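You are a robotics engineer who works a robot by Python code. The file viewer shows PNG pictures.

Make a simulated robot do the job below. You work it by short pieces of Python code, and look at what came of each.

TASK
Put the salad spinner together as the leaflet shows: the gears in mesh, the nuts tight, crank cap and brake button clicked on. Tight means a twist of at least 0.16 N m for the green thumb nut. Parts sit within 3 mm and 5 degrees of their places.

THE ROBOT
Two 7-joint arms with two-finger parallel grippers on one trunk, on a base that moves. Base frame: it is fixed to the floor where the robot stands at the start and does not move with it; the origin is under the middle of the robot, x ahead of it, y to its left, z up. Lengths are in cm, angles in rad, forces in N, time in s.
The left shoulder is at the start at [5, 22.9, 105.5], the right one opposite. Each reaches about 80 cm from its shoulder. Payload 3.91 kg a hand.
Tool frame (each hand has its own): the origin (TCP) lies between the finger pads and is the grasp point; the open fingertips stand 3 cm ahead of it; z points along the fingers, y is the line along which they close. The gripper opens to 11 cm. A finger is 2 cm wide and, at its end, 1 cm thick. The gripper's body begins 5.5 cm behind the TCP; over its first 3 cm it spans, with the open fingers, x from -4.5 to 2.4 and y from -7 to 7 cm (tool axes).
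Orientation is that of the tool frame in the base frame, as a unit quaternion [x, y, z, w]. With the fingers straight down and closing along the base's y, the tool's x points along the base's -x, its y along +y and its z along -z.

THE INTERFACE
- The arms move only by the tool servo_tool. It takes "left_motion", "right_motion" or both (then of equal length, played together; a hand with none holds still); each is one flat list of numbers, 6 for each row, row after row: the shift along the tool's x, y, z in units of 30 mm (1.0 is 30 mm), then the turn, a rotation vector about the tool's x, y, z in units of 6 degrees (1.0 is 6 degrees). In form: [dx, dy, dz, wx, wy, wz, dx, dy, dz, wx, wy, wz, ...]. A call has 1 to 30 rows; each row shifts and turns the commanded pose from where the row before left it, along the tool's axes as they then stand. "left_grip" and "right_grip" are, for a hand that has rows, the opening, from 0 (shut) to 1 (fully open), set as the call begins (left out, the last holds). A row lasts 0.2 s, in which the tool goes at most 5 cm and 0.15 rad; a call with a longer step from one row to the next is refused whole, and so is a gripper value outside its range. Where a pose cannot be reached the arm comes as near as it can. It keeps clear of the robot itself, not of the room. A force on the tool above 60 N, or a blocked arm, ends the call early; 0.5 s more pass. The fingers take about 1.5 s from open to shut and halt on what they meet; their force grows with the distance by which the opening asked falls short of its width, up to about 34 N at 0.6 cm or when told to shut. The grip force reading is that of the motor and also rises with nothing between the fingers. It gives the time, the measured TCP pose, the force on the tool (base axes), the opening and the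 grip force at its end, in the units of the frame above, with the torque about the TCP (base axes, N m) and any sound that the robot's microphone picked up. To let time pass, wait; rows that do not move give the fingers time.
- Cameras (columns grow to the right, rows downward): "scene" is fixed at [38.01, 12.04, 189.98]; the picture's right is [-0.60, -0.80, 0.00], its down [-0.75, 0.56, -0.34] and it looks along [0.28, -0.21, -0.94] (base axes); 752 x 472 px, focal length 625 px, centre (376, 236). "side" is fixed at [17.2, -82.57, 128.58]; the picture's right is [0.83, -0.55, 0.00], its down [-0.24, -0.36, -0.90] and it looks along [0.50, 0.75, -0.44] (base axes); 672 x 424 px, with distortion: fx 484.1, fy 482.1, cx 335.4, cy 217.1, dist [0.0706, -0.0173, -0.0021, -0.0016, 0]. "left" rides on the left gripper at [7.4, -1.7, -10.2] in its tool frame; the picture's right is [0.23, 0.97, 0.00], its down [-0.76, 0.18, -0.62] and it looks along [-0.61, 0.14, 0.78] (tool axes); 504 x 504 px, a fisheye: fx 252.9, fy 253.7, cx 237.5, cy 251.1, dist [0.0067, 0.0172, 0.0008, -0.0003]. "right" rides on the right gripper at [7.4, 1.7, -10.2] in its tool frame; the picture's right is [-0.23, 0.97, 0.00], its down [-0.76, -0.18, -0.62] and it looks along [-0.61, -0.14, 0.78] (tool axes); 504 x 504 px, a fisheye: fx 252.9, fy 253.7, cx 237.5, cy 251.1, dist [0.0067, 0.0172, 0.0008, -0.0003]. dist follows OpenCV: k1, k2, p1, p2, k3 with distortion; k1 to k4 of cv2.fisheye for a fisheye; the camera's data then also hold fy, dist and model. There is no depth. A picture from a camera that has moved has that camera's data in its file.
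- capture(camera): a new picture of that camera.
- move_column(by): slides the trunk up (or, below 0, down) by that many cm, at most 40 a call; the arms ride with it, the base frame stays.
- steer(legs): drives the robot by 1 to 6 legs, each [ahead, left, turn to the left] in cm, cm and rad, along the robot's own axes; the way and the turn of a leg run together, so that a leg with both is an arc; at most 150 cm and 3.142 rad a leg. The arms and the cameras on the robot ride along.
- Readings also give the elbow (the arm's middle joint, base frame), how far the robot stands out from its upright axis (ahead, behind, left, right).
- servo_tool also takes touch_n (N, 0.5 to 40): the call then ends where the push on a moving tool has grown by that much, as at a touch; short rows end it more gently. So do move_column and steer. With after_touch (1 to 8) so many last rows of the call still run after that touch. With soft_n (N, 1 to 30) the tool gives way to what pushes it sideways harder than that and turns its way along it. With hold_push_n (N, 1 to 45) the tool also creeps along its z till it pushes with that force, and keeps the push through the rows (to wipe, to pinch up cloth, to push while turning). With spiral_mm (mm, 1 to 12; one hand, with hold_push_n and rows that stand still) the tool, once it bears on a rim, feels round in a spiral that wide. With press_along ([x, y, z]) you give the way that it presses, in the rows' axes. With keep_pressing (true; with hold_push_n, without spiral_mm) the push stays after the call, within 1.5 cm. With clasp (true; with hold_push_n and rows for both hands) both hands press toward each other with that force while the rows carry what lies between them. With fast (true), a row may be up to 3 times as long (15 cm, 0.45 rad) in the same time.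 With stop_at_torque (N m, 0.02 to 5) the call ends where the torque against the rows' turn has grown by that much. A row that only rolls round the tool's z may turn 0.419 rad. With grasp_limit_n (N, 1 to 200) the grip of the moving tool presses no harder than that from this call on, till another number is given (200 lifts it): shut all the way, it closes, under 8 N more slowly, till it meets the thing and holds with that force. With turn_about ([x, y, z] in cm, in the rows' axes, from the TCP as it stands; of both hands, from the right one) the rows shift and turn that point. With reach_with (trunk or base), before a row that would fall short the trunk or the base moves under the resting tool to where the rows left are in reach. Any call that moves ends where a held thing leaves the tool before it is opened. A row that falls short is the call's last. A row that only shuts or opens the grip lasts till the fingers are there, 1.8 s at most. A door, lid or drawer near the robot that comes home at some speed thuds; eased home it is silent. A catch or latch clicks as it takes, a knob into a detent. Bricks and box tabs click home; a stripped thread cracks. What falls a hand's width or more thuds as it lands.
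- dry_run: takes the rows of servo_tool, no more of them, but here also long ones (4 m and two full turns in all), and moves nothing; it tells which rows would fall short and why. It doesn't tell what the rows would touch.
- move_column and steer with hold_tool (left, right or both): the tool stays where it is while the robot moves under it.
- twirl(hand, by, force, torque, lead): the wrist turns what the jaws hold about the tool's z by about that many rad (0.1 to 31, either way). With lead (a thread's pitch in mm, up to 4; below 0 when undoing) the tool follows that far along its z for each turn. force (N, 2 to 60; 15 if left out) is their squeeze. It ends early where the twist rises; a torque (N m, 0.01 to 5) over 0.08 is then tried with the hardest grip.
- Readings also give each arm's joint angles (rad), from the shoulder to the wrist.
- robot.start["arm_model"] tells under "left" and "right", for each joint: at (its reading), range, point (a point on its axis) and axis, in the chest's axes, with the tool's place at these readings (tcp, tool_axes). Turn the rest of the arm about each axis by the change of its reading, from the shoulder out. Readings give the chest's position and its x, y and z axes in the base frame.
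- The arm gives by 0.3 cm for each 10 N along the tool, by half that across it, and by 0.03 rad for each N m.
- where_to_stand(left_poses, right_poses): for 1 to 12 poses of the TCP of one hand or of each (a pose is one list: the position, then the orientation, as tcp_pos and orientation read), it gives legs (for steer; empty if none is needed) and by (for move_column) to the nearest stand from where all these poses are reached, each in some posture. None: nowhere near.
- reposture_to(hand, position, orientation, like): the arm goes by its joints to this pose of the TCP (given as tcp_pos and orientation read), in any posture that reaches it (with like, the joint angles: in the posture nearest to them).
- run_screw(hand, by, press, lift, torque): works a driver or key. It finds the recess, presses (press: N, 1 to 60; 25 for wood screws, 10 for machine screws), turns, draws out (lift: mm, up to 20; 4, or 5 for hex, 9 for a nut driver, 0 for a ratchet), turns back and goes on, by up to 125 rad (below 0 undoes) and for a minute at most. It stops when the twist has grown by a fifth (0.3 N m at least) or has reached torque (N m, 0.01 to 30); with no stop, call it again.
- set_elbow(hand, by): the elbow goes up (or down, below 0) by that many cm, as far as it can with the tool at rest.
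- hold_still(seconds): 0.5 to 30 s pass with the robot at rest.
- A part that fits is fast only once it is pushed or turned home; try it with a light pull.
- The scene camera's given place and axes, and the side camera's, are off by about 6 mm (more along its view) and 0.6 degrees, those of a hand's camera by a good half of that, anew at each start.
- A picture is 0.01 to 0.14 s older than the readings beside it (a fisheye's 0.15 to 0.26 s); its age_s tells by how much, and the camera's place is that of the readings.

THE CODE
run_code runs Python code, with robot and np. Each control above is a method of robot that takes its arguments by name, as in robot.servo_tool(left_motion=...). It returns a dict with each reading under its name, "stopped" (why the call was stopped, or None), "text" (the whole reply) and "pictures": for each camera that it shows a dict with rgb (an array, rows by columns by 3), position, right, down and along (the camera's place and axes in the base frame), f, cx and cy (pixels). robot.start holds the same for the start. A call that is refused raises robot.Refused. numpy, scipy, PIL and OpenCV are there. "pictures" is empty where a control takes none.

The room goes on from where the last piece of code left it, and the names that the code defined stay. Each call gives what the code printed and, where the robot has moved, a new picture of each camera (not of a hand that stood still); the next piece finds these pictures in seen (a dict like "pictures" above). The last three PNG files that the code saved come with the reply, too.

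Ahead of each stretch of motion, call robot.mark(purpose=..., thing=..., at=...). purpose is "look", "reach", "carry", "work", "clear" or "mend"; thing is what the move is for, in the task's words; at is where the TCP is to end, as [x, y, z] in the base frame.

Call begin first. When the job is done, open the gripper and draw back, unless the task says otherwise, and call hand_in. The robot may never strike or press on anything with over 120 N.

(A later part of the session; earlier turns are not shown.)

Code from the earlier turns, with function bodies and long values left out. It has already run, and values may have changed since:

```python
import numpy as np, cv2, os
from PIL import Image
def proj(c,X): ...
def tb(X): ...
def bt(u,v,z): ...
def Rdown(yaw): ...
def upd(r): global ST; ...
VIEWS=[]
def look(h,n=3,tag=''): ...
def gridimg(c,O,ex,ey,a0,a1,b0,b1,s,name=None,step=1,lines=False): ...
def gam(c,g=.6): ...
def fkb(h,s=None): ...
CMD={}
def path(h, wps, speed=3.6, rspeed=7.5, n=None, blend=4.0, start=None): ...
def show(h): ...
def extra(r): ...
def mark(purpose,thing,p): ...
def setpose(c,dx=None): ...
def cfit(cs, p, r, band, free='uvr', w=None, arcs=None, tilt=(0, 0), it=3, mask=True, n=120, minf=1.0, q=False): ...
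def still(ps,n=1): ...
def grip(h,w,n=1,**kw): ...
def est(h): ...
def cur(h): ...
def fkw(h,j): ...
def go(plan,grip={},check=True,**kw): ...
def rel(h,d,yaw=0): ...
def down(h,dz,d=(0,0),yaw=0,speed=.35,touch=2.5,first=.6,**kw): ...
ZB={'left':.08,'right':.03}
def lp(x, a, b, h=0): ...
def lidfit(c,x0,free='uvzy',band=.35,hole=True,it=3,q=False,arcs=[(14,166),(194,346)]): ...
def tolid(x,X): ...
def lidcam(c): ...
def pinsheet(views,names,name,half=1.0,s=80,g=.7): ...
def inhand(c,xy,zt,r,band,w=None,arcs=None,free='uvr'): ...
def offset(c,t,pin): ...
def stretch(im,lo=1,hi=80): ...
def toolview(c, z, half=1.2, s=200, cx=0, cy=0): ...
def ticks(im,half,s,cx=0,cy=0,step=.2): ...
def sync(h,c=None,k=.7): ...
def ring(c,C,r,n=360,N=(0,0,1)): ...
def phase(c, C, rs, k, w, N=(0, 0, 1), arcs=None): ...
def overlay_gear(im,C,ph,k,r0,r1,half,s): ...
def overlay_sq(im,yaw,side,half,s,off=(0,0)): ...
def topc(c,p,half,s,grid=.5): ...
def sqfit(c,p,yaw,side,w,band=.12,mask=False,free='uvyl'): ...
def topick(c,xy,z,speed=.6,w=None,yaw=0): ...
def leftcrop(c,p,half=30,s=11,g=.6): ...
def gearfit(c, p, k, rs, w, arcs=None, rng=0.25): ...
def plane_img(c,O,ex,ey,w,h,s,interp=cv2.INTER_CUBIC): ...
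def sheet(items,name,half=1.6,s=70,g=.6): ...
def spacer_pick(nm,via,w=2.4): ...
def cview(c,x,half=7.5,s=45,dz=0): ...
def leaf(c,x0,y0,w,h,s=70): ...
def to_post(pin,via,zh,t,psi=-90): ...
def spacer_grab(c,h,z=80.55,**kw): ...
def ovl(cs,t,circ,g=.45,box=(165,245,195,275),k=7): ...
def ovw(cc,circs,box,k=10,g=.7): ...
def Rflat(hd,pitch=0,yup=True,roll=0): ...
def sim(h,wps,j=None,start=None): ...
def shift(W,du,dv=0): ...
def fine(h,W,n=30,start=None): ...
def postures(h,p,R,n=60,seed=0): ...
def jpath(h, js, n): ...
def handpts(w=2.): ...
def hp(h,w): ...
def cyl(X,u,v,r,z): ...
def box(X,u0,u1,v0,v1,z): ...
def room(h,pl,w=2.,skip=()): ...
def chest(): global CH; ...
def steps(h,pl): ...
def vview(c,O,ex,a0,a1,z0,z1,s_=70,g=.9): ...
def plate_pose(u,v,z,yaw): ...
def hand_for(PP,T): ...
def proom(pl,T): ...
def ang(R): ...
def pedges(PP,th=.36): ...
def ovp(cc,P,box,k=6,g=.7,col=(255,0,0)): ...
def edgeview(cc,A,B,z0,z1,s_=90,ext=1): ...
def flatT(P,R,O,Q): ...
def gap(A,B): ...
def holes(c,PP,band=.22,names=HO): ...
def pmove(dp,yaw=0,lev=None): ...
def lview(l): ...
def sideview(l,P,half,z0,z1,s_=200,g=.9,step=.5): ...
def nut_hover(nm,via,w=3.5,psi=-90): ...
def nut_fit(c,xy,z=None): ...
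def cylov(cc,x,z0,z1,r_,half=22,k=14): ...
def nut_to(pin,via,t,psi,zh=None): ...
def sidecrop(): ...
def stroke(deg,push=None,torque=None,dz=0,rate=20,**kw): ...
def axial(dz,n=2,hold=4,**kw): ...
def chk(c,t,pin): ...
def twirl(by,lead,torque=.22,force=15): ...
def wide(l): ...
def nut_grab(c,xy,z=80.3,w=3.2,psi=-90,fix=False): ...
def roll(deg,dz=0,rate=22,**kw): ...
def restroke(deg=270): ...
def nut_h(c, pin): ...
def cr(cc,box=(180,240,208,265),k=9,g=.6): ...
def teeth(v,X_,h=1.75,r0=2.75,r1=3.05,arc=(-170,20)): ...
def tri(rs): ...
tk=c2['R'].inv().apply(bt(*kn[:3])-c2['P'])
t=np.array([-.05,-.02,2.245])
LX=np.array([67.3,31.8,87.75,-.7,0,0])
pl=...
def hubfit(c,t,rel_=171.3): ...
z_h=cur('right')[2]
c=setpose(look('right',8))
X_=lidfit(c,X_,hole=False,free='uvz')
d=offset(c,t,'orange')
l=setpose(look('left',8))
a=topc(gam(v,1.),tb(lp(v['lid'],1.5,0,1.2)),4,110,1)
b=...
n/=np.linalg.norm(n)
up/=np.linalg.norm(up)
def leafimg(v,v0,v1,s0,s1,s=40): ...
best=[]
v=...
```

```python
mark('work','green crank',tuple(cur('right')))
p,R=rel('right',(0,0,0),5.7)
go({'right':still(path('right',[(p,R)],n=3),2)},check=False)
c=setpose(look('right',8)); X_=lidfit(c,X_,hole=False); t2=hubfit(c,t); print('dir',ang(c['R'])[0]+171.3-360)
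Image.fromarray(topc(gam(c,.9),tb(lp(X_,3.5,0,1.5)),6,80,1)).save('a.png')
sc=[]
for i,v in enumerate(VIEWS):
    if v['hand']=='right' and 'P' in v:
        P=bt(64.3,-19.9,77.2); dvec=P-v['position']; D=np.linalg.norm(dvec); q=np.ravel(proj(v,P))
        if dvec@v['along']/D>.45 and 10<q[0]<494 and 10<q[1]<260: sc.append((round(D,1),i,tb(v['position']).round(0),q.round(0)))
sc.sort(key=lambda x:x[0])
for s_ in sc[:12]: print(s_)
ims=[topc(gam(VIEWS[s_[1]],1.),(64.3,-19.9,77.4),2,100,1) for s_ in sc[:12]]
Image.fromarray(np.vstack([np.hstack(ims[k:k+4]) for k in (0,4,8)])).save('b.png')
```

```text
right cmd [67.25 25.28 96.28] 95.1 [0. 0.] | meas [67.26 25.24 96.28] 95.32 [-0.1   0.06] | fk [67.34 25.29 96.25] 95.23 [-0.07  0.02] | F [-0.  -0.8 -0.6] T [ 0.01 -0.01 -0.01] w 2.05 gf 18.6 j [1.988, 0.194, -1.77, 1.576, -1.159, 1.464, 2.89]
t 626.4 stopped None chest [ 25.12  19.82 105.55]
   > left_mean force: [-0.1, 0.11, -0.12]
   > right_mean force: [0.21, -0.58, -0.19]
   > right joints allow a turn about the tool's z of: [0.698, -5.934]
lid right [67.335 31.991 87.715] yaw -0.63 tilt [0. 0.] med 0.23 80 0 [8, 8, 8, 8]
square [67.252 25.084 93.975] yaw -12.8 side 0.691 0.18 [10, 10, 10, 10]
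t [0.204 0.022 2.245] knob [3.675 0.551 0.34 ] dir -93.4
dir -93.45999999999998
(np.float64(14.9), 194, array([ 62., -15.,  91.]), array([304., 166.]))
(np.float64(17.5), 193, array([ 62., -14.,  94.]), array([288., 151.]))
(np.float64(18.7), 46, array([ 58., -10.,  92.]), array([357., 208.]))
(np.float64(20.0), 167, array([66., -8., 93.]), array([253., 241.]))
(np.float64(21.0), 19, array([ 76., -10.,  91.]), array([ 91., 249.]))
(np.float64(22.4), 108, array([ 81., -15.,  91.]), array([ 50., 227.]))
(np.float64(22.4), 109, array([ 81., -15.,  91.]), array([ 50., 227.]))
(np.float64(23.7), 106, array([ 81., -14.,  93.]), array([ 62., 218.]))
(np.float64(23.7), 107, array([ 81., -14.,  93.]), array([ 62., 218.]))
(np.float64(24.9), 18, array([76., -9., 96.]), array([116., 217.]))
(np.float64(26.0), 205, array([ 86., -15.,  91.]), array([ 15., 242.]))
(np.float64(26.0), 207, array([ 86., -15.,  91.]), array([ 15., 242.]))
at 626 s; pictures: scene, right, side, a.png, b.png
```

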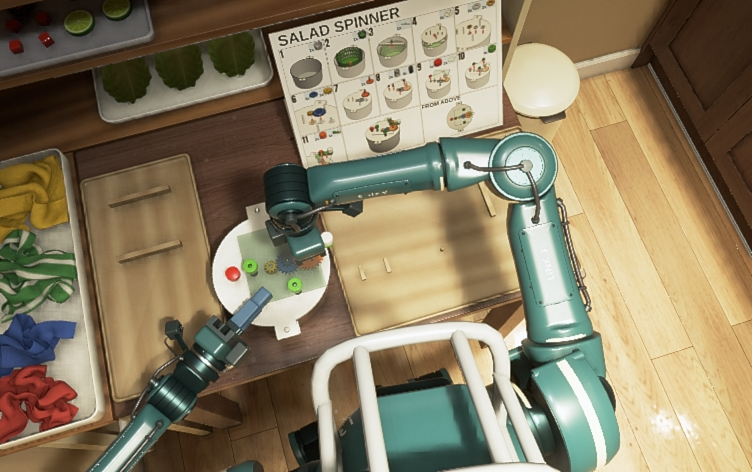

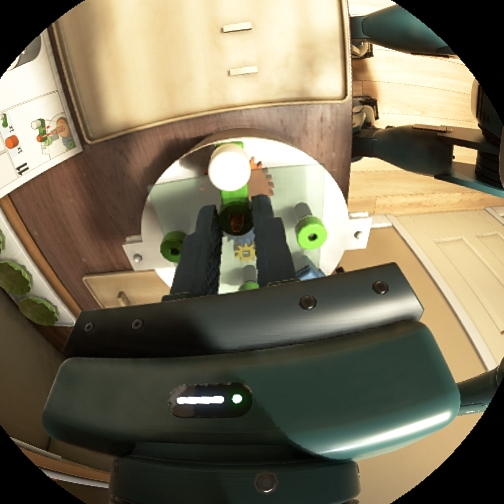

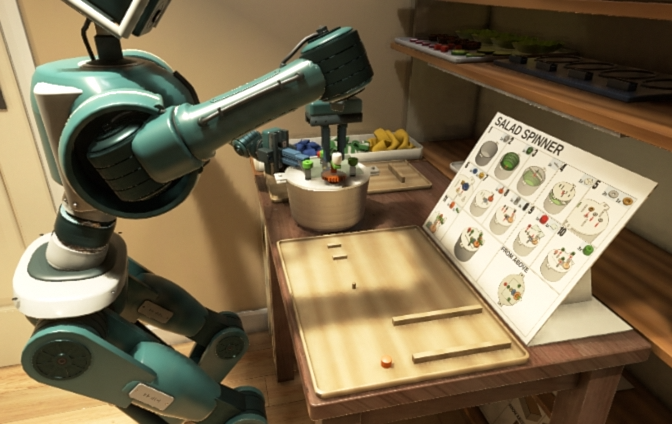

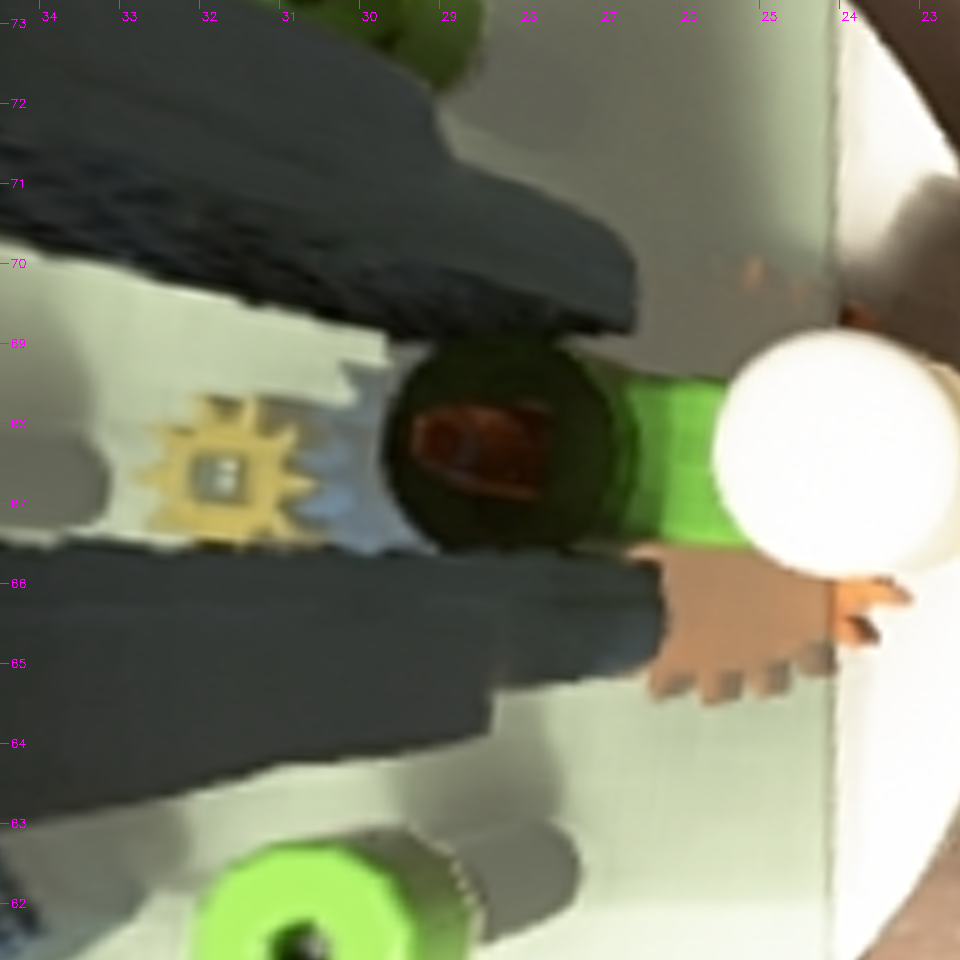

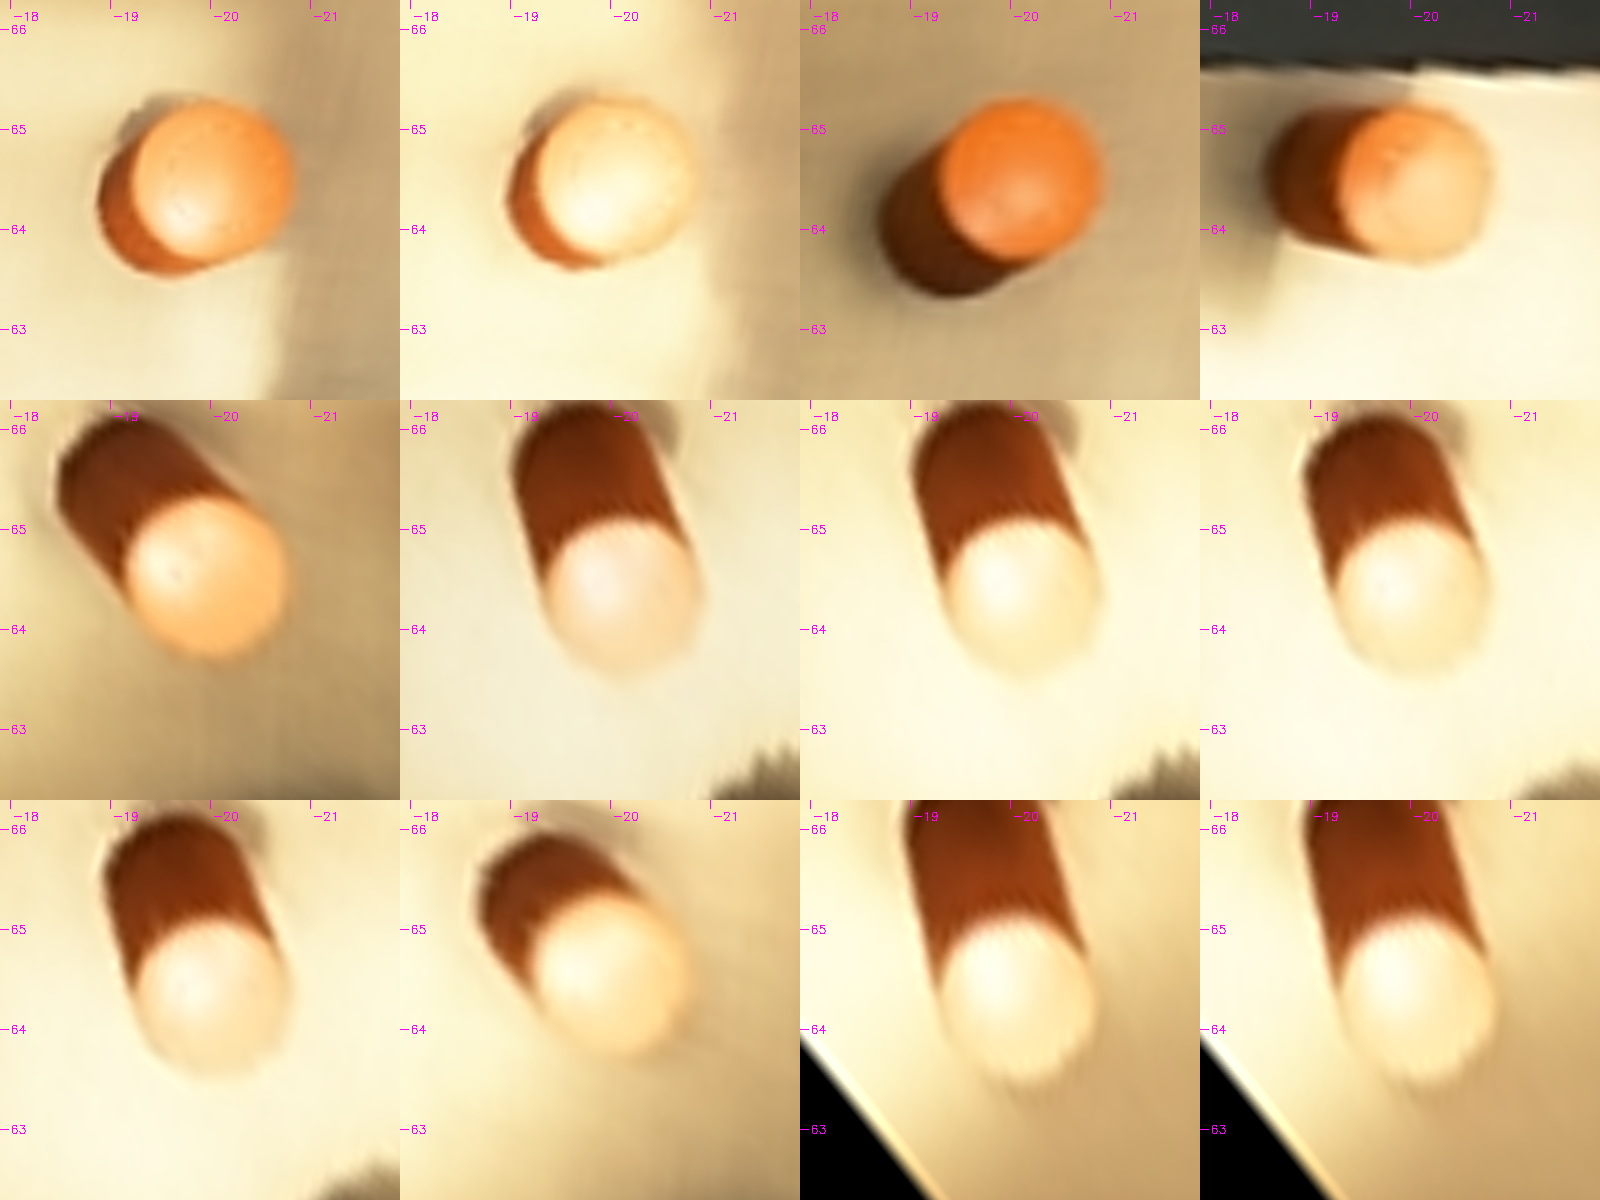

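```python
CAP=np.array([64.47,-20.0,77.53]); PS=-178
p0=cur('right')
pl=path('right',[((p0[0],p0[1],102.2),Rdown(95.1)),((65.5,5,99),None),((CAP[0],CAP[1]+1,89),None),((CAP[0],CAP[1],82.4),Rdown(PS))],speed=3.9,rspeed=8,blend=3.2); room('right',pl,3.); steps('right',pl)
room('right',[(bt(CAP[0],CAP[1],79.85),Rdown(PS))],2.6)
for p,R in pl: print(tb(p).round(1),round(ang(R)[0]),end=' | ')
mark('clear','green crank',(p0[0],p0[1],100.5)); grip('right',3.0,quiet=True); show('right')
mark('reach','orange crank cap',(CAP[0],CAP[1],79.85))
go({'right':still(pl,3)},{'right':2.8})
c=setpose(look('right',6)); sync('right',c)
cp=cfit([c],CAP,.8,.25,'uvr',mask=False)
im=topc(gam(c,1.),cp[:3],4,110,1); cv2.circle(im,(440,440),int(cp[3]*110),(255,0,0),1); Image.fromarray(im).save('a.png')
l=setpose(look('left',8)); l_empty=l; Image.fromarray(sideview(l,(67.3,25.15),2.5,91,97,160,.8,.5)).save('b.png'); sidecrop().save('c.png')
```

```text
right room {'table': (np.float64(2.8), 19), 'shaft': (np.float64(0.9), 0), 'ogear': (np.float64(3.8), 0), 'pF': (np.float64(3.3), 0), 'pN': (np.float64(3.5), 0)}
right 20 max step 3.83 0.109
right room {'table': (np.float64(0.2), 0)}
[67.2 25.3 96.7] 95 | [67.2 25.3 97.8] 95 | [67.2 25.2 99.7] 95 | [ 67.1  23.8 101.6] 97 | [ 66.8  20.5 101.4] 103 | [ 66.5  16.7 100.8] 109 | [ 66.2  12.9 100.3] 116 | [65.9  9.2 99.7] 122 | [65.6  5.4 98.9] 128 | [65.4  1.8 97.7] 134 | [65.2 -1.7 96.2] 141 | [65.1 -5.2 94.7] 147 | [64.9 -8.8 93.3] 153 | [ 64.8 -12.3  91.8] 159 | [ 64.6 -15.8  90.3] 166 | [ 64.5 -18.5  88.3] 172 | [ 64.5 -19.5  85.8] 176 | [ 64.5 -19.8  83.9] 180 | [ 64.5 -19.9  82.8] -179 | [ 64.5 -20.   82.4] -178 | right cmd [67.25 25.28 96.28] 95.1 [0. 0.] | meas [67.26 25.23 96.28] 95.32 [-0.1   0.06] | fk [67.34 25.3  96.26] 95.23 [-0.07  0.02] |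 F [-0.2 -0.2 -0.6] T [ 0.01  0.01 -0.02] w 2.97 gf 0.1 j [1.988, 0.194, -1.77, 1.576, -1.159, 1.464, 2.89]
right cmd [ 64.47 -20.    82.4 ] -178.0 [0. 0.] | meas [ 64.55 -20.02  82.31] -178.13 [0.11 0.02] | fk [ 64.5  -20.16  82.29] -178.29 [ 0.07 -0.08] | F [-0.7 -0.6  0.2] T [-0.02  0.02 -0.03] w 2.73 gf 0.0 j [1.686, 1.546, -1.834, 1.97, -1.628, 1.433, 0.49]
t 631.7 stopped None chest [ 25.05  19.76 105.73]
   > left_mean force: [-0.4, 0.29, 0.04]
   > right_mean force: [0.02, -0.28, -0.18]
   > right joints allow a turn about the tool's z of: [2.443, -3.491]
circle [ 64.435 -19.859  77.53 ] r 0.784 tilt [0. 0.] n [120] med 0.16
at 632 s; pictures: scene, right, side, a.png, b.png, c.png
```

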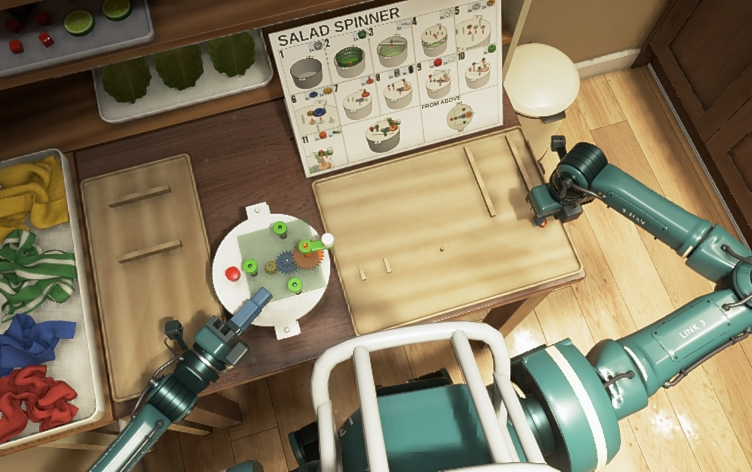

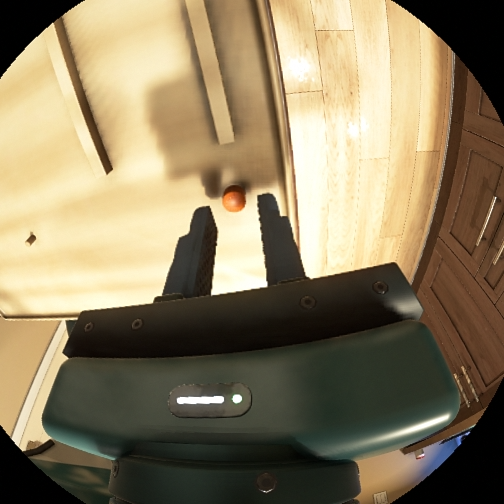

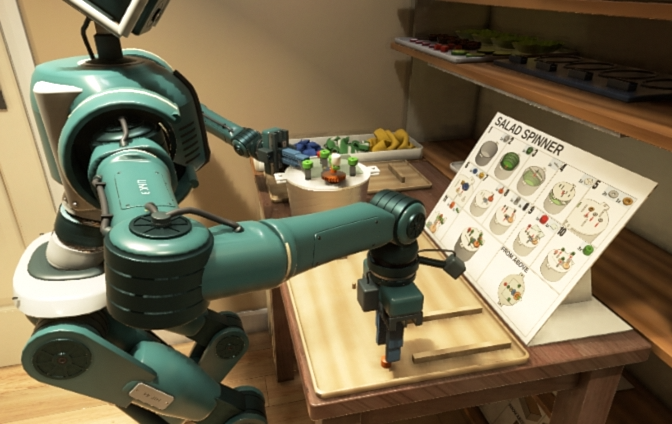

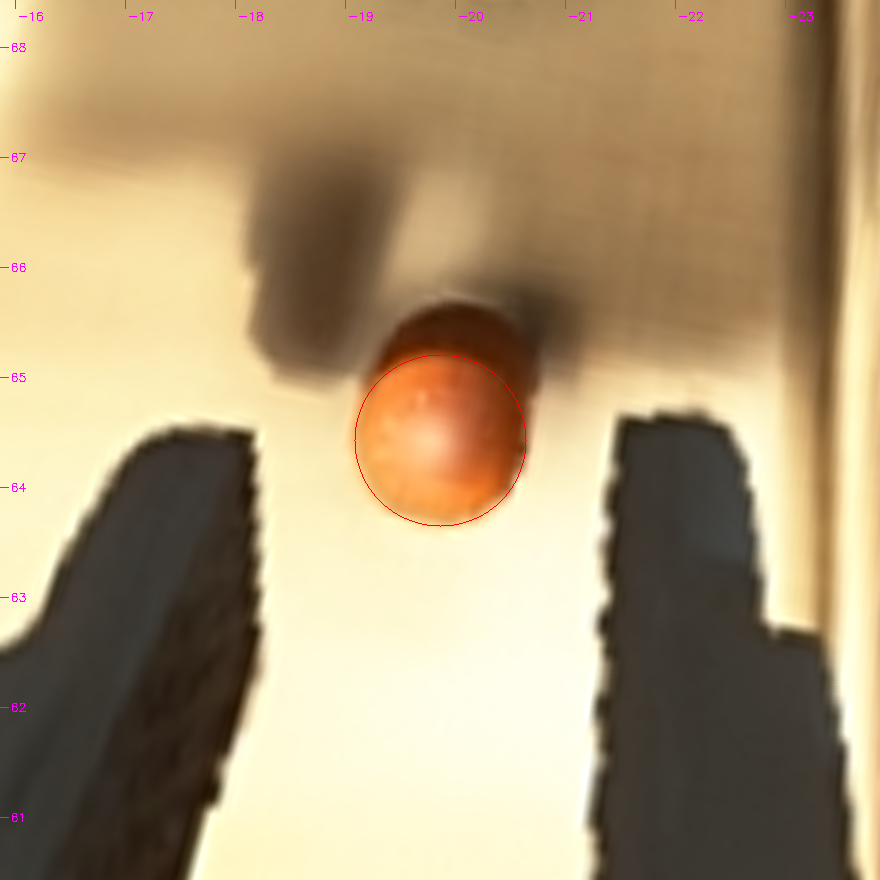

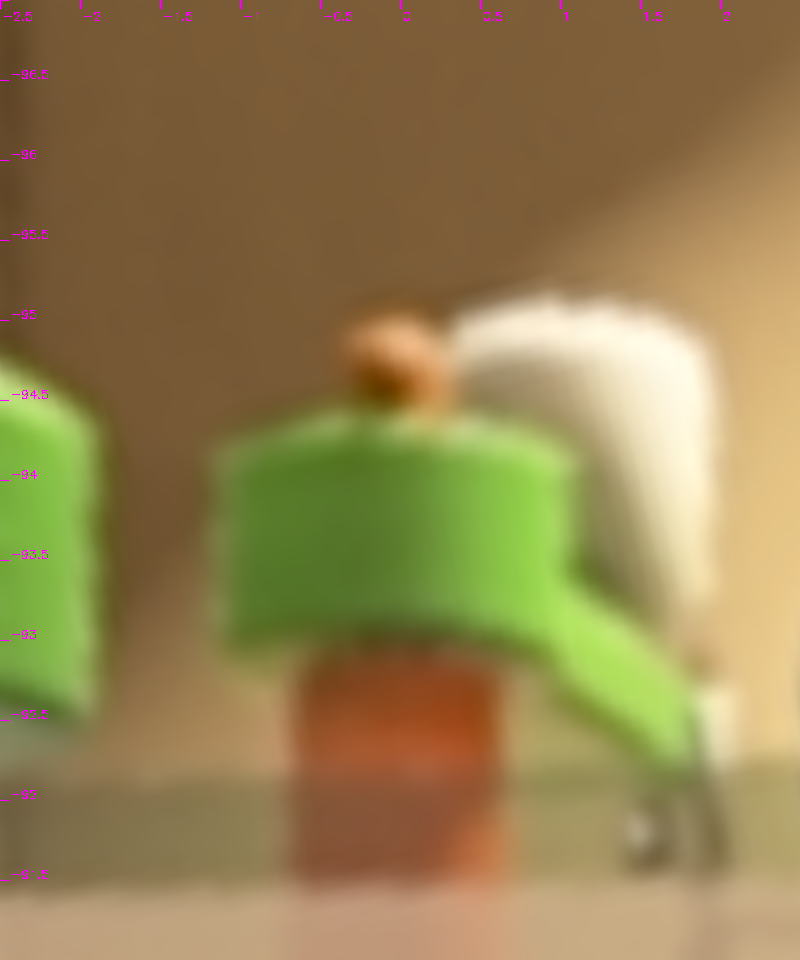

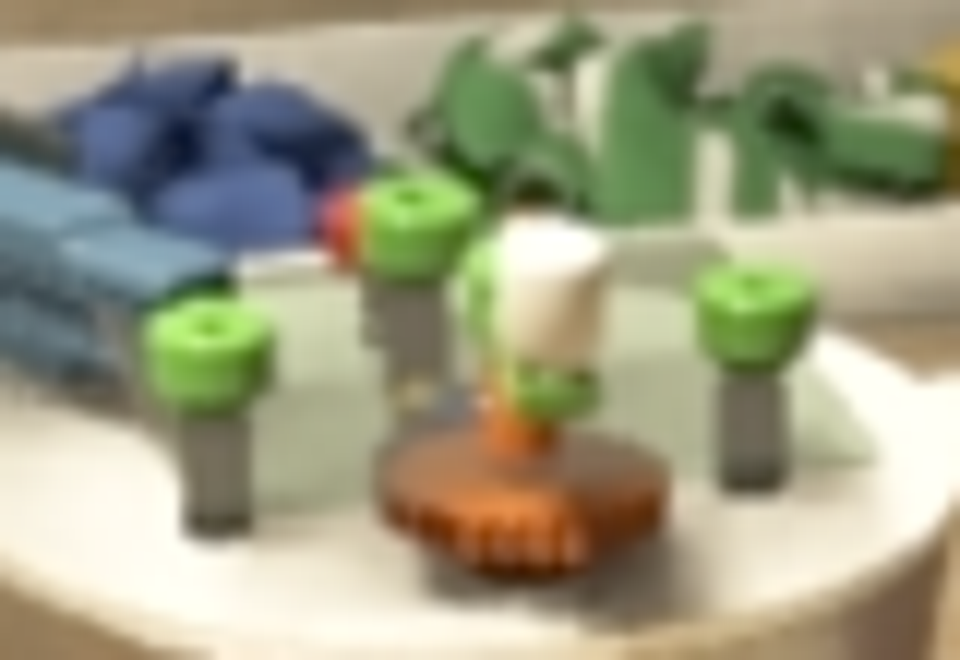

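```python
xy=cp[:2]-tb(c['R'].apply([-.08,-.04,0]))[:2]
topick(c,xy,79.9,speed=.8,w=2.4); show('right')
c1=setpose(look('right',6)); cp1=cfit([c1],cp[:3],.8,.2,'uvr',mask=False); print('in tool',c1['R'].inv().apply(bt(*cp1[:3])-c1['P']).round(3))
assert abs(c1['R'].inv().apply(bt(*cp1[:3])-c1['P'])[1])<.25
grip('right',0,grasp_limit_n=25)
c2=setpose(look('right',6)); zt=tb(c2['P'])[2]-77.53; t,x=inhand(c2,(-.08,-.04),zt,.79,.2)
ovl([c1,c2],t,((0,.79),(1.1,.79)),g=.7,box=(185,240,208,265),k=12)
```

```text
right cmd [ 64.5  -19.88  79.93] -178.0 [0. 0.] | meas [ 64.52 -19.86  79.86] -177.66 [ 0.16 -0.2 ] | fk [ 64.51 -19.89  79.9 ] -177.7 [ 0.06 -0.11] | F [ 0.7 -0.6  0.1] T [-0.   -0.02 -0.01] w 2.37 gf 0.0 j [1.635, 1.527, -1.862, 1.96, -1.658, 1.36, 0.494]
circle [ 64.417 -19.914  77.53 ] r 0.773 tilt [0. 0.] n [120] med 0.12
in tool [-0.095  0.029  2.359]
right cmd [ 64.5  -19.88  79.93] -178.0 [0. 0.] | meas [ 64.51 -19.87  79.86] -177.79 [ 0.16 -0.2 ] | fk [ 64.48 -19.89  79.94] -177.81 [ 0.11 -0.07] | F [-0.1 -0.3 -0.5] T [ 0.01 -0.01 -0.04] w 1.53 gf 21.9 j [1.635, 1.529, -1.861, 1.962, -1.658, 1.36, 0.496]
t 633.7 stopped None chest [ 25.05  19.76 105.73]
   > left_mean force: [-0.46, 0.37, -0.04]
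   > right_mean force: [0.19, 0.16, 0.29]
   > right joints allow a turn about the tool's z of: [2.443, -3.491]
in hand [-0.067 -0.025  2.372] r 0.788
at 634 s; pictures: scene, right, side, a.png
```

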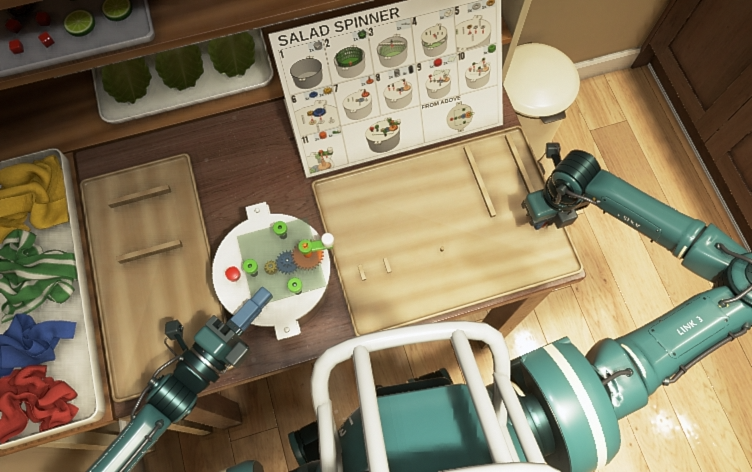

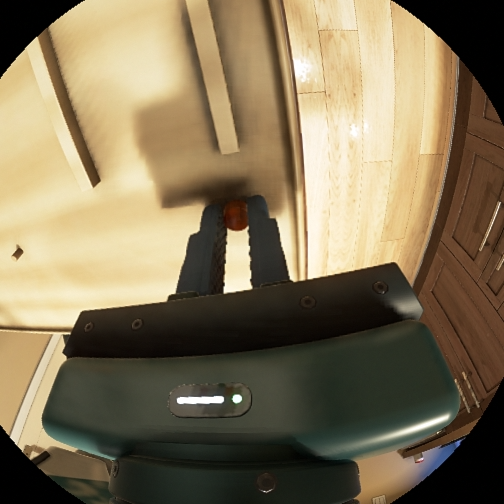

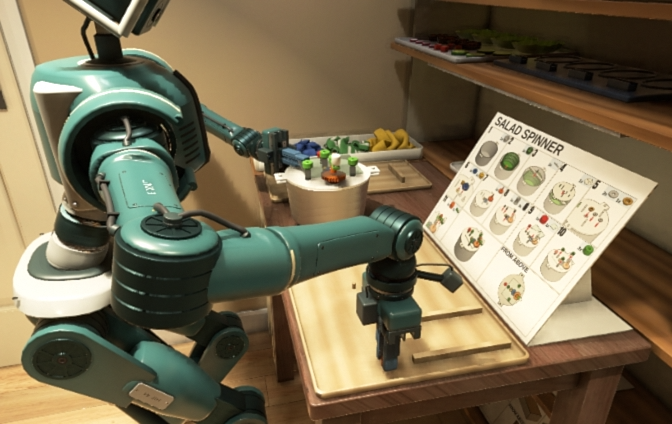

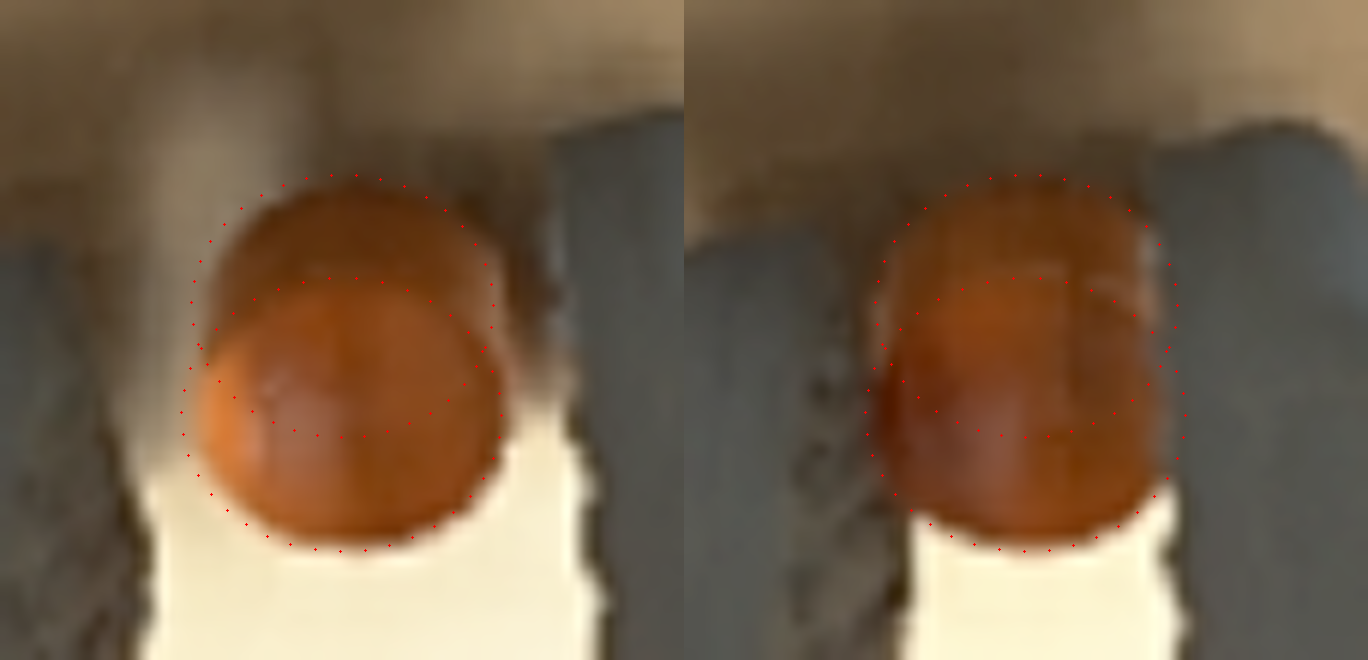

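```python
PS=-90; LX=np.array([67.33,31.85,87.75,-.65,0,0])
T_=tb(lp(LX,6.6,0)); off=tb(Rdown(PS).apply([t[0],t[1],0])); A=np.array([T_[0]-off[0],T_[1]-off[1],98.85]); print(A)
mark('carry','orange crank cap',(A[0],A[1],97.5))
p0=cur('right')
pl=path('right',[((p0[0],p0[1],85.5),Rdown(-178)),((65.3,-4,97),None),((66.8,17,101.6),None),(A+[0,0,2.7],Rdown(PS)),(A,Rdown(PS))],speed=3.9,rspeed=8,blend=3.5); room('right',pl,1.6); steps('right',pl)
HL_=CMD['left'][0]+CMD['left'][1].apply(hp('left',1.1)); print('to left hand',min(gap(HL_,p+R.apply(hp('right',2.4))) for p,R in pl).round(1))
for p,R in pl[-8:]: print(tb(p).round(1),round(ang(R)[0]),end=' | ')
assert all(tb(p)[2]>100.4 for p,R in pl if 18.5<tb(p)[1]<23.6)
go({'right':still(pl,3)})
c=setpose(look('right',8)); sync('right',c); X_=lidfit(c,LX,hole=False,free='uvz')
t2,x=inhand(c,t[:2],t[2],.79,.15); d=offset(c,t,'orange'); print('tool',c['R'].inv().apply(bt(*d)).round(3))
Image.fromarray(ovw(c,[(lp(X_,6.6,0,h_),r_) for h_,r_ in ((4.95,1.09),(6.25,1.09),(7.1,.28))]+[(c['P']+c['R'].apply(t+[0,0,dz]),.79) for dz in (0,1.1)],(160,245,195,275),11,.6)).save('a.png')
l=setpose(look('left',8)); Image.fromarray(sideview(l,(67.3,25.15),2.5,92,98,160,.7,.5)).save('b.png')
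```

```text
[67.28046124 25.31764471 98.85      ]
right room {'table': (np.float64(0.7), 0), 'shaft': (np.float64(1.2), 19)}
right 20 max step 3.77 0.119
to left hand 7.7
[ 66.3  10.6 100.2] -116 | [ 66.6  14.3 101. ] -110 | [ 66.9  18.  101.5] -103 | [ 67.1  21.4 101.6] -97 | [ 67.2  24.  101.5] -92 | [ 67.3  25.2 100.4] -90 | [67.3 25.3 99.2] -90 | [67.3 25.3 98.8] -90 | right cmd [67.28 25.32 98.85] -90.0 [0. 0.] | meas [67.27 25.22 98.97] -90.09 [-0.25  0.04] | fk [67.22 25.34 98.9 ] -90.13 [-0.16  0.04] | F [0.6 1.4 0.6] T [-0.01 -0.   -0.02] w 1.53 gf 21.3 j [1.904, 0.201, -1.587, 1.541, -1.243, 1.63, -0.129]
t 638.4 stopped None chest [ 25.02  19.81 105.46]
   > left_mean force: [0.38, -0.58, -0.23]
   > right_mean force: [-0.11, -0.02, 0.31]
   > right joints allow a turn about the tool's z of: [3.665, -2.793]
lid right [67.358 31.758 87.723] yaw -0.65 tilt [0. 0.] med 0.25 87 0 [8, 8, 7, 8]
in hand [-0.07  -0.054  2.372] r 0.772
offset [ 0.074 -0.143 -8.815]
tool [-0.153  0.1    8.815]
at 638 s; pictures: scene, right, side, a.png, b.png
```

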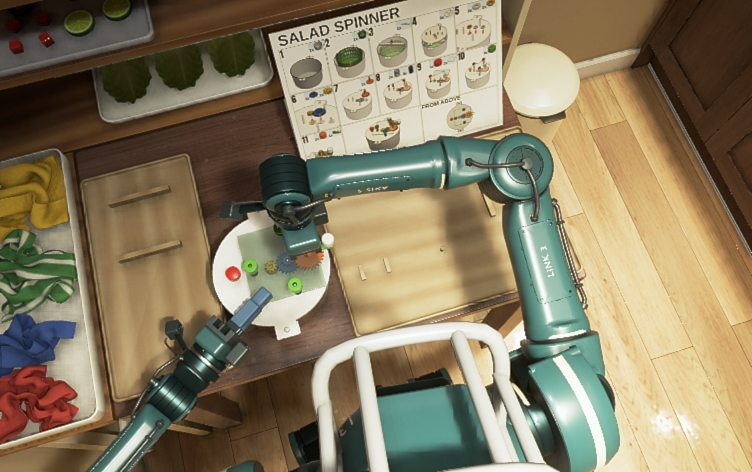

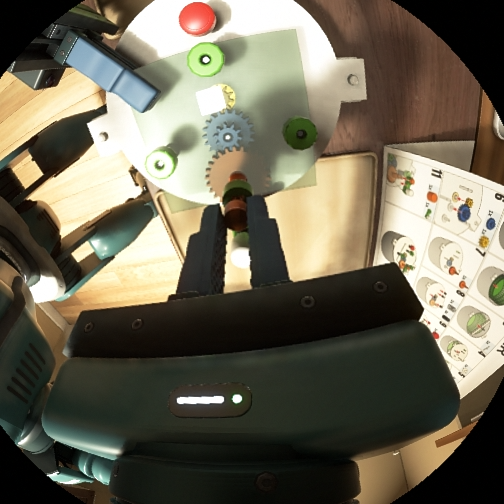

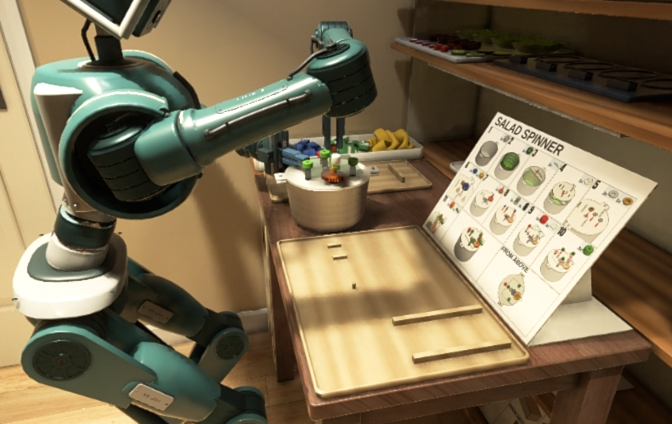

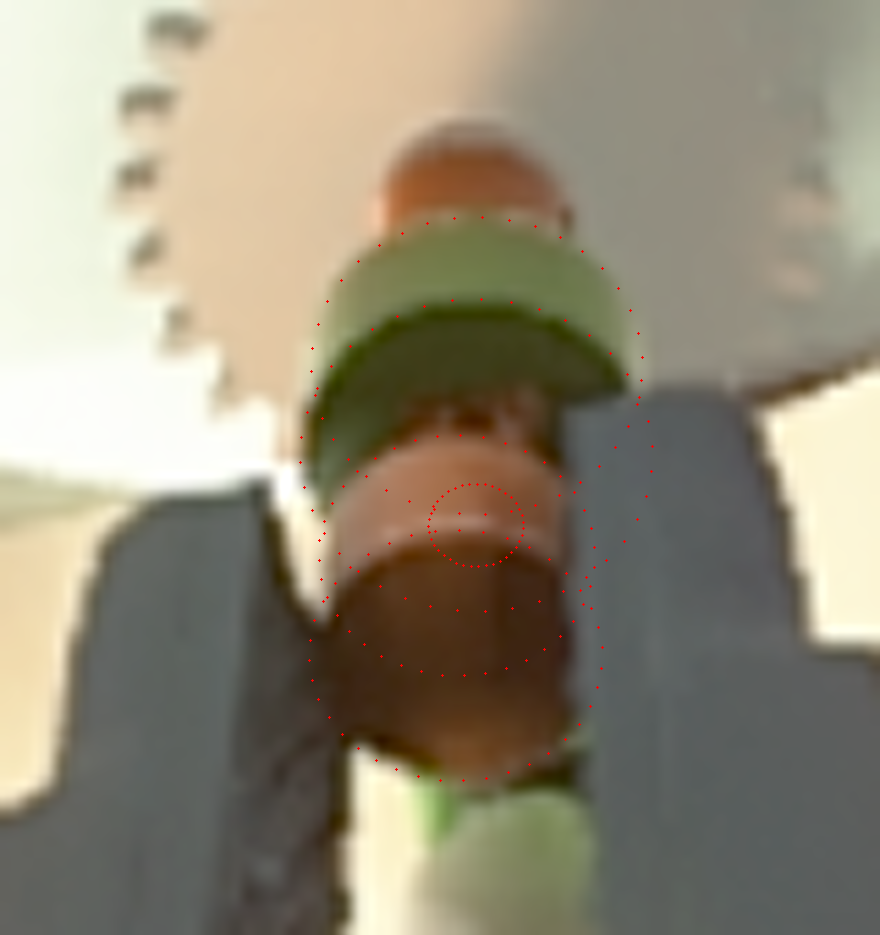

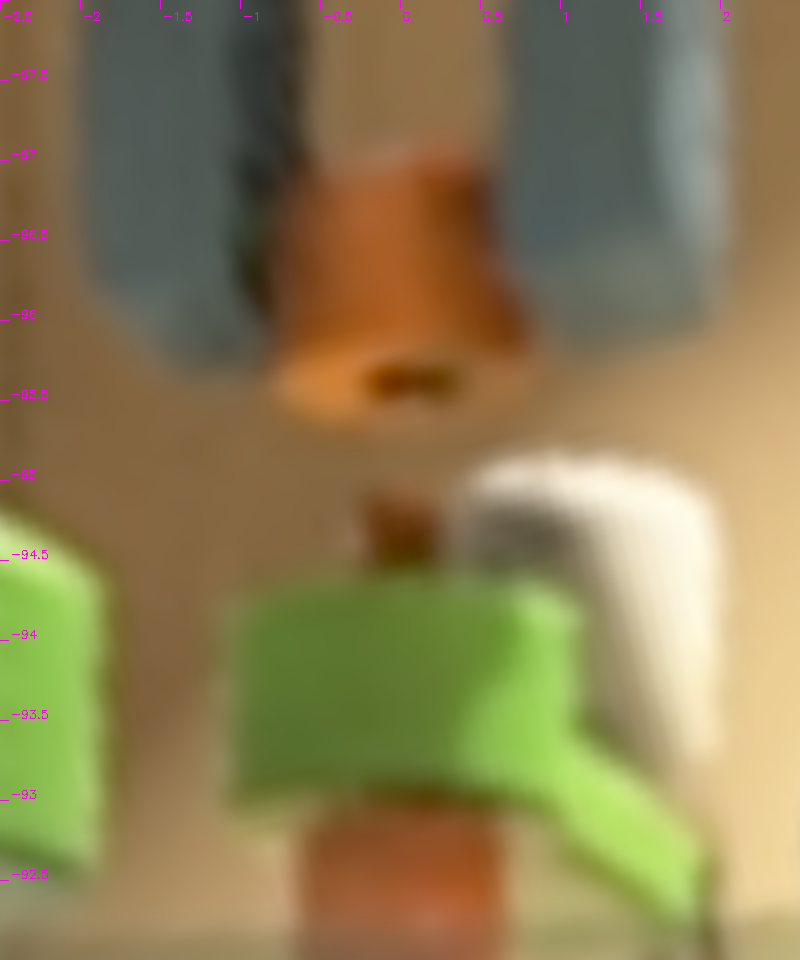

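```python
z_h=cur('right')[2]
mark('work','orange crank cap',tuple(cur('right')+[.07,-.16,-1.5]))
r=down('right',2.1,(.07,-.16),speed=.2,touch=8,first=.25)
c=setpose(look('right',8)); X_=lidfit(c,X_,hole=False,free='uvz'); t2,x=inhand(c,t[:2],t[2],.79,.15); d=offset(c,t,'orange'); print('tool',c['R'].inv().apply(bt(*d)).round(3),'sank',z_h-cur('right')[2])
Image.fromarray(ovw(c,[(lp(X_,6.6,0,h_),r_) for h_,r_ in ((4.95,1.09),(6.25,1.09))]+[(c['P']+c['R'].apply(t+[0,0,dz]),.79) for dz in (0,1.1)],(160,245,195,275),11,.6)).save('a.png')
l=setpose(look('left',8)); Image.fromarray(sideview(l,(67.3,25.15),2.5,92,98,160,.7,.5)).save('b.png')
```

```text
right cmd [67.32 25.19 97.54] -90.0 [0. 0.] | meas [67.23 25.12 97.51] -90.09 [-0.25  0.04] | fk [67.28 25.26 97.51] -90.07 [-0.15  0.15] | F [-0.   0.6 -0.6] T [ 0.05  0.01 -0.02] w 1.53 gf 21.6 j [1.881, 0.208, -1.6, 1.56, -1.265, 1.607, -0.124]
t 641.5
   > right joints allow a turn about the tool's z of: [3.665, -2.793]
   > heard: snap
   > stopped in row 13 (right hand): the force on the tool changed by as much as was asked; the commanded pose now lies on the row's line, as far along as the tool got
lid right [67.29  31.783 87.734] yaw -0.65 tilt [0. 0.] med 0.21 85 0 [8, 8, 8, 8]
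in hand [-0.085 -0.033  2.372] r 0.772
offset [-0.015 -0.028 -7.384]
tool [-0.04   0.013  7.384] sank 1.350745273700099
at 641 s; pictures: scene, right, side, a.png, b.png
```

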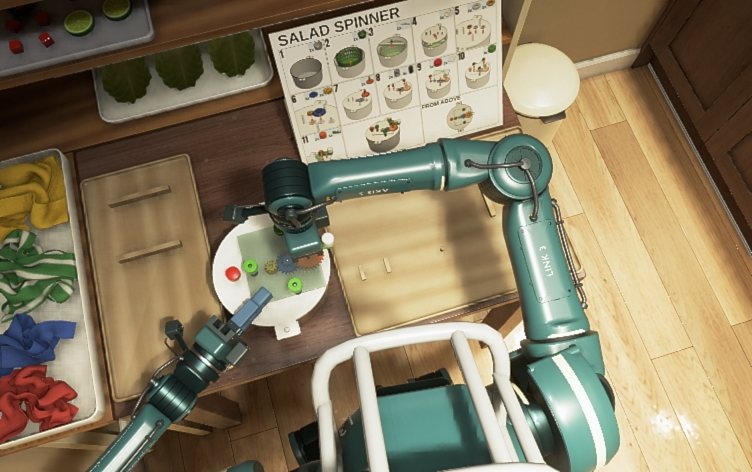

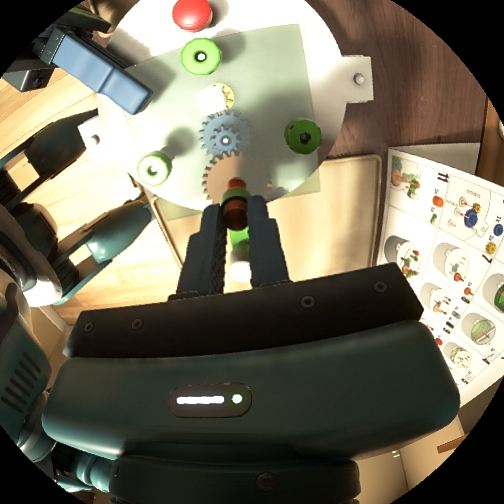

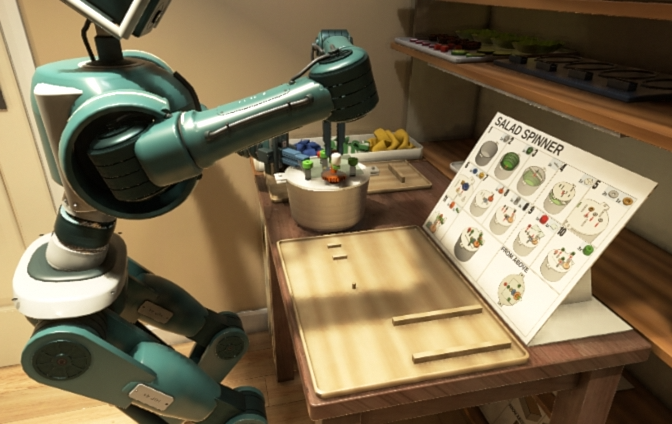

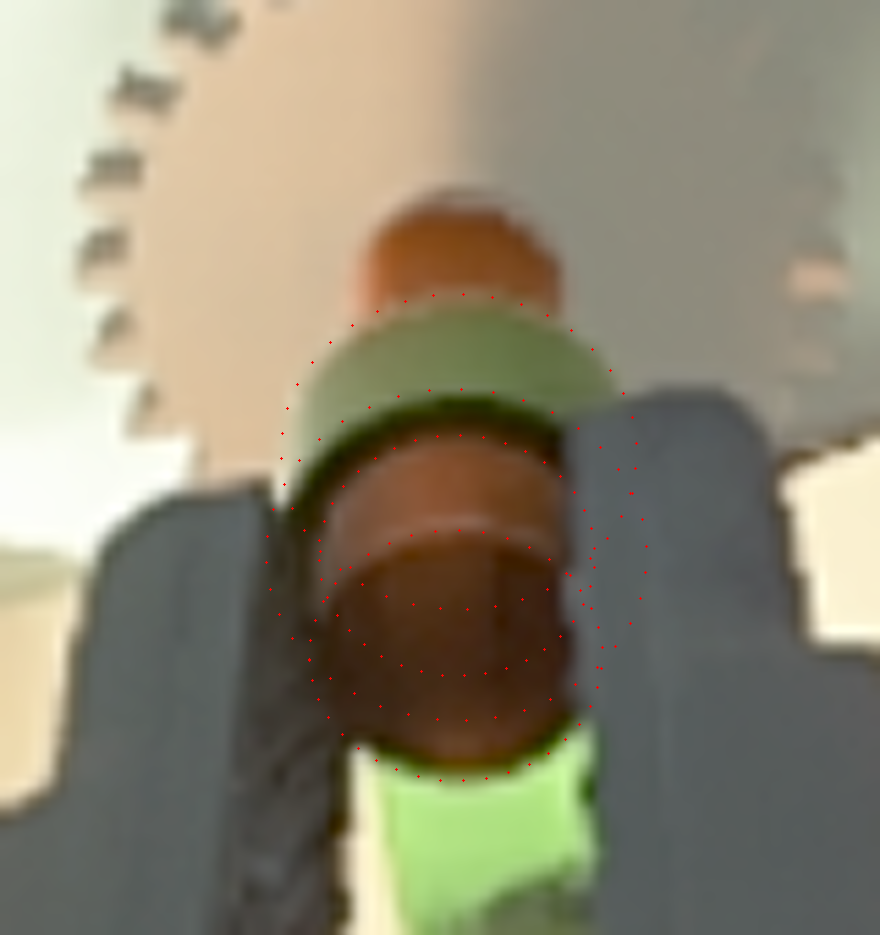

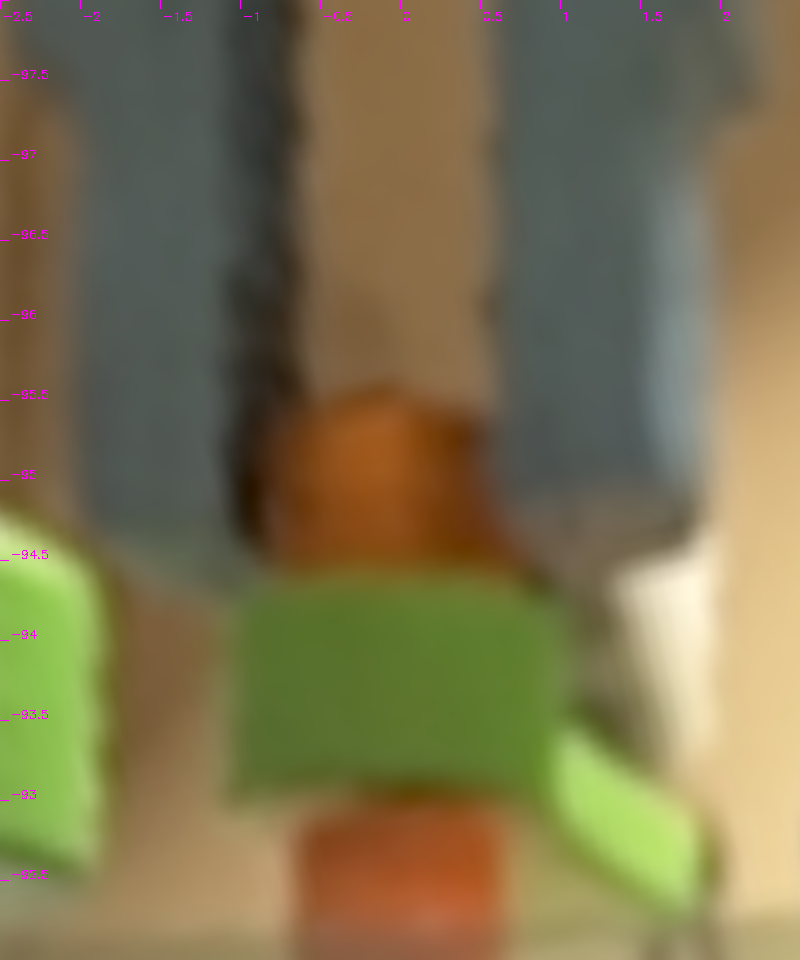

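```python
p0,R0=CMD['right']; f0=tb(fkb('right')[0]); l0=l
mark('work','orange crank cap',tuple(cur('right')+[0,0,.4]))
m=[0,0,-.09/3,0,0,0]*8
r=upd(robot.servo_tool(right_motion=[float(x) for x in m],touch_n=2.5)); e=est('right'); CMD['right']=(np.r_[p0[:2],e[0][2]+ZB['right']] if r['stopped'] else p0+[0,0,.72],R0)
show('right'); show('left'); extra(r); print(r['stopped'],'rose',(tb(fkb('right')[0])-f0).round(3))
l=setpose(look('left',8)); Image.fromarray(np.hstack([sideview(k,(67.3,25.15),3.2,88,96.5,120,.7,.5) for k in (l0,l)])).save('b.png')
```

```text
right cmd [67.32 25.19 97.62] -90.0 [0. 0.] | meas [67.34 25.17 97.62] -90.09 [-0.25  0.04] | fk [67.4  25.22 97.56] -90.22 [-0.22  0.14] | F [-0.3  1.3 -0.1] T [0.04 0.   0.02] w 1.53 gf 21.5 j [1.881, 0.208, -1.6, 1.555, -1.264, 1.609, -0.126]
left cmd [61.2  35.61 90.34] -56.44 [-0.01  0.  ] | meas [61.18 35.64 90.31] -56.49 [-0.16 -0.02] | fk [61.13 35.61 90.36] -56.53 [-0.18 -0.09] | F [ 1.2 -1.   0.4] T [ 0.05 -0.   -0.02] w 0.38 gf 33.7 j [0.562, 1.312, -1.096, 2.299, 0.648, 0.241, -1.175]
   > right joints allow a turn about the tool's z of: [3.665, -2.793]
   > stopped in row 4 (right hand): the force on the tool changed by as much as was asked; the commanded pose now lies on the row's line, as far along as the tool got
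stopped in row 4 (right hand): the force on the tool changed by as much as was asked; the commanded pose now lies on the row's line, as far along as the tool got rose [ 0.116 -0.036  0.05 ]
at 643 s; pictures: scene, side, b.png
```

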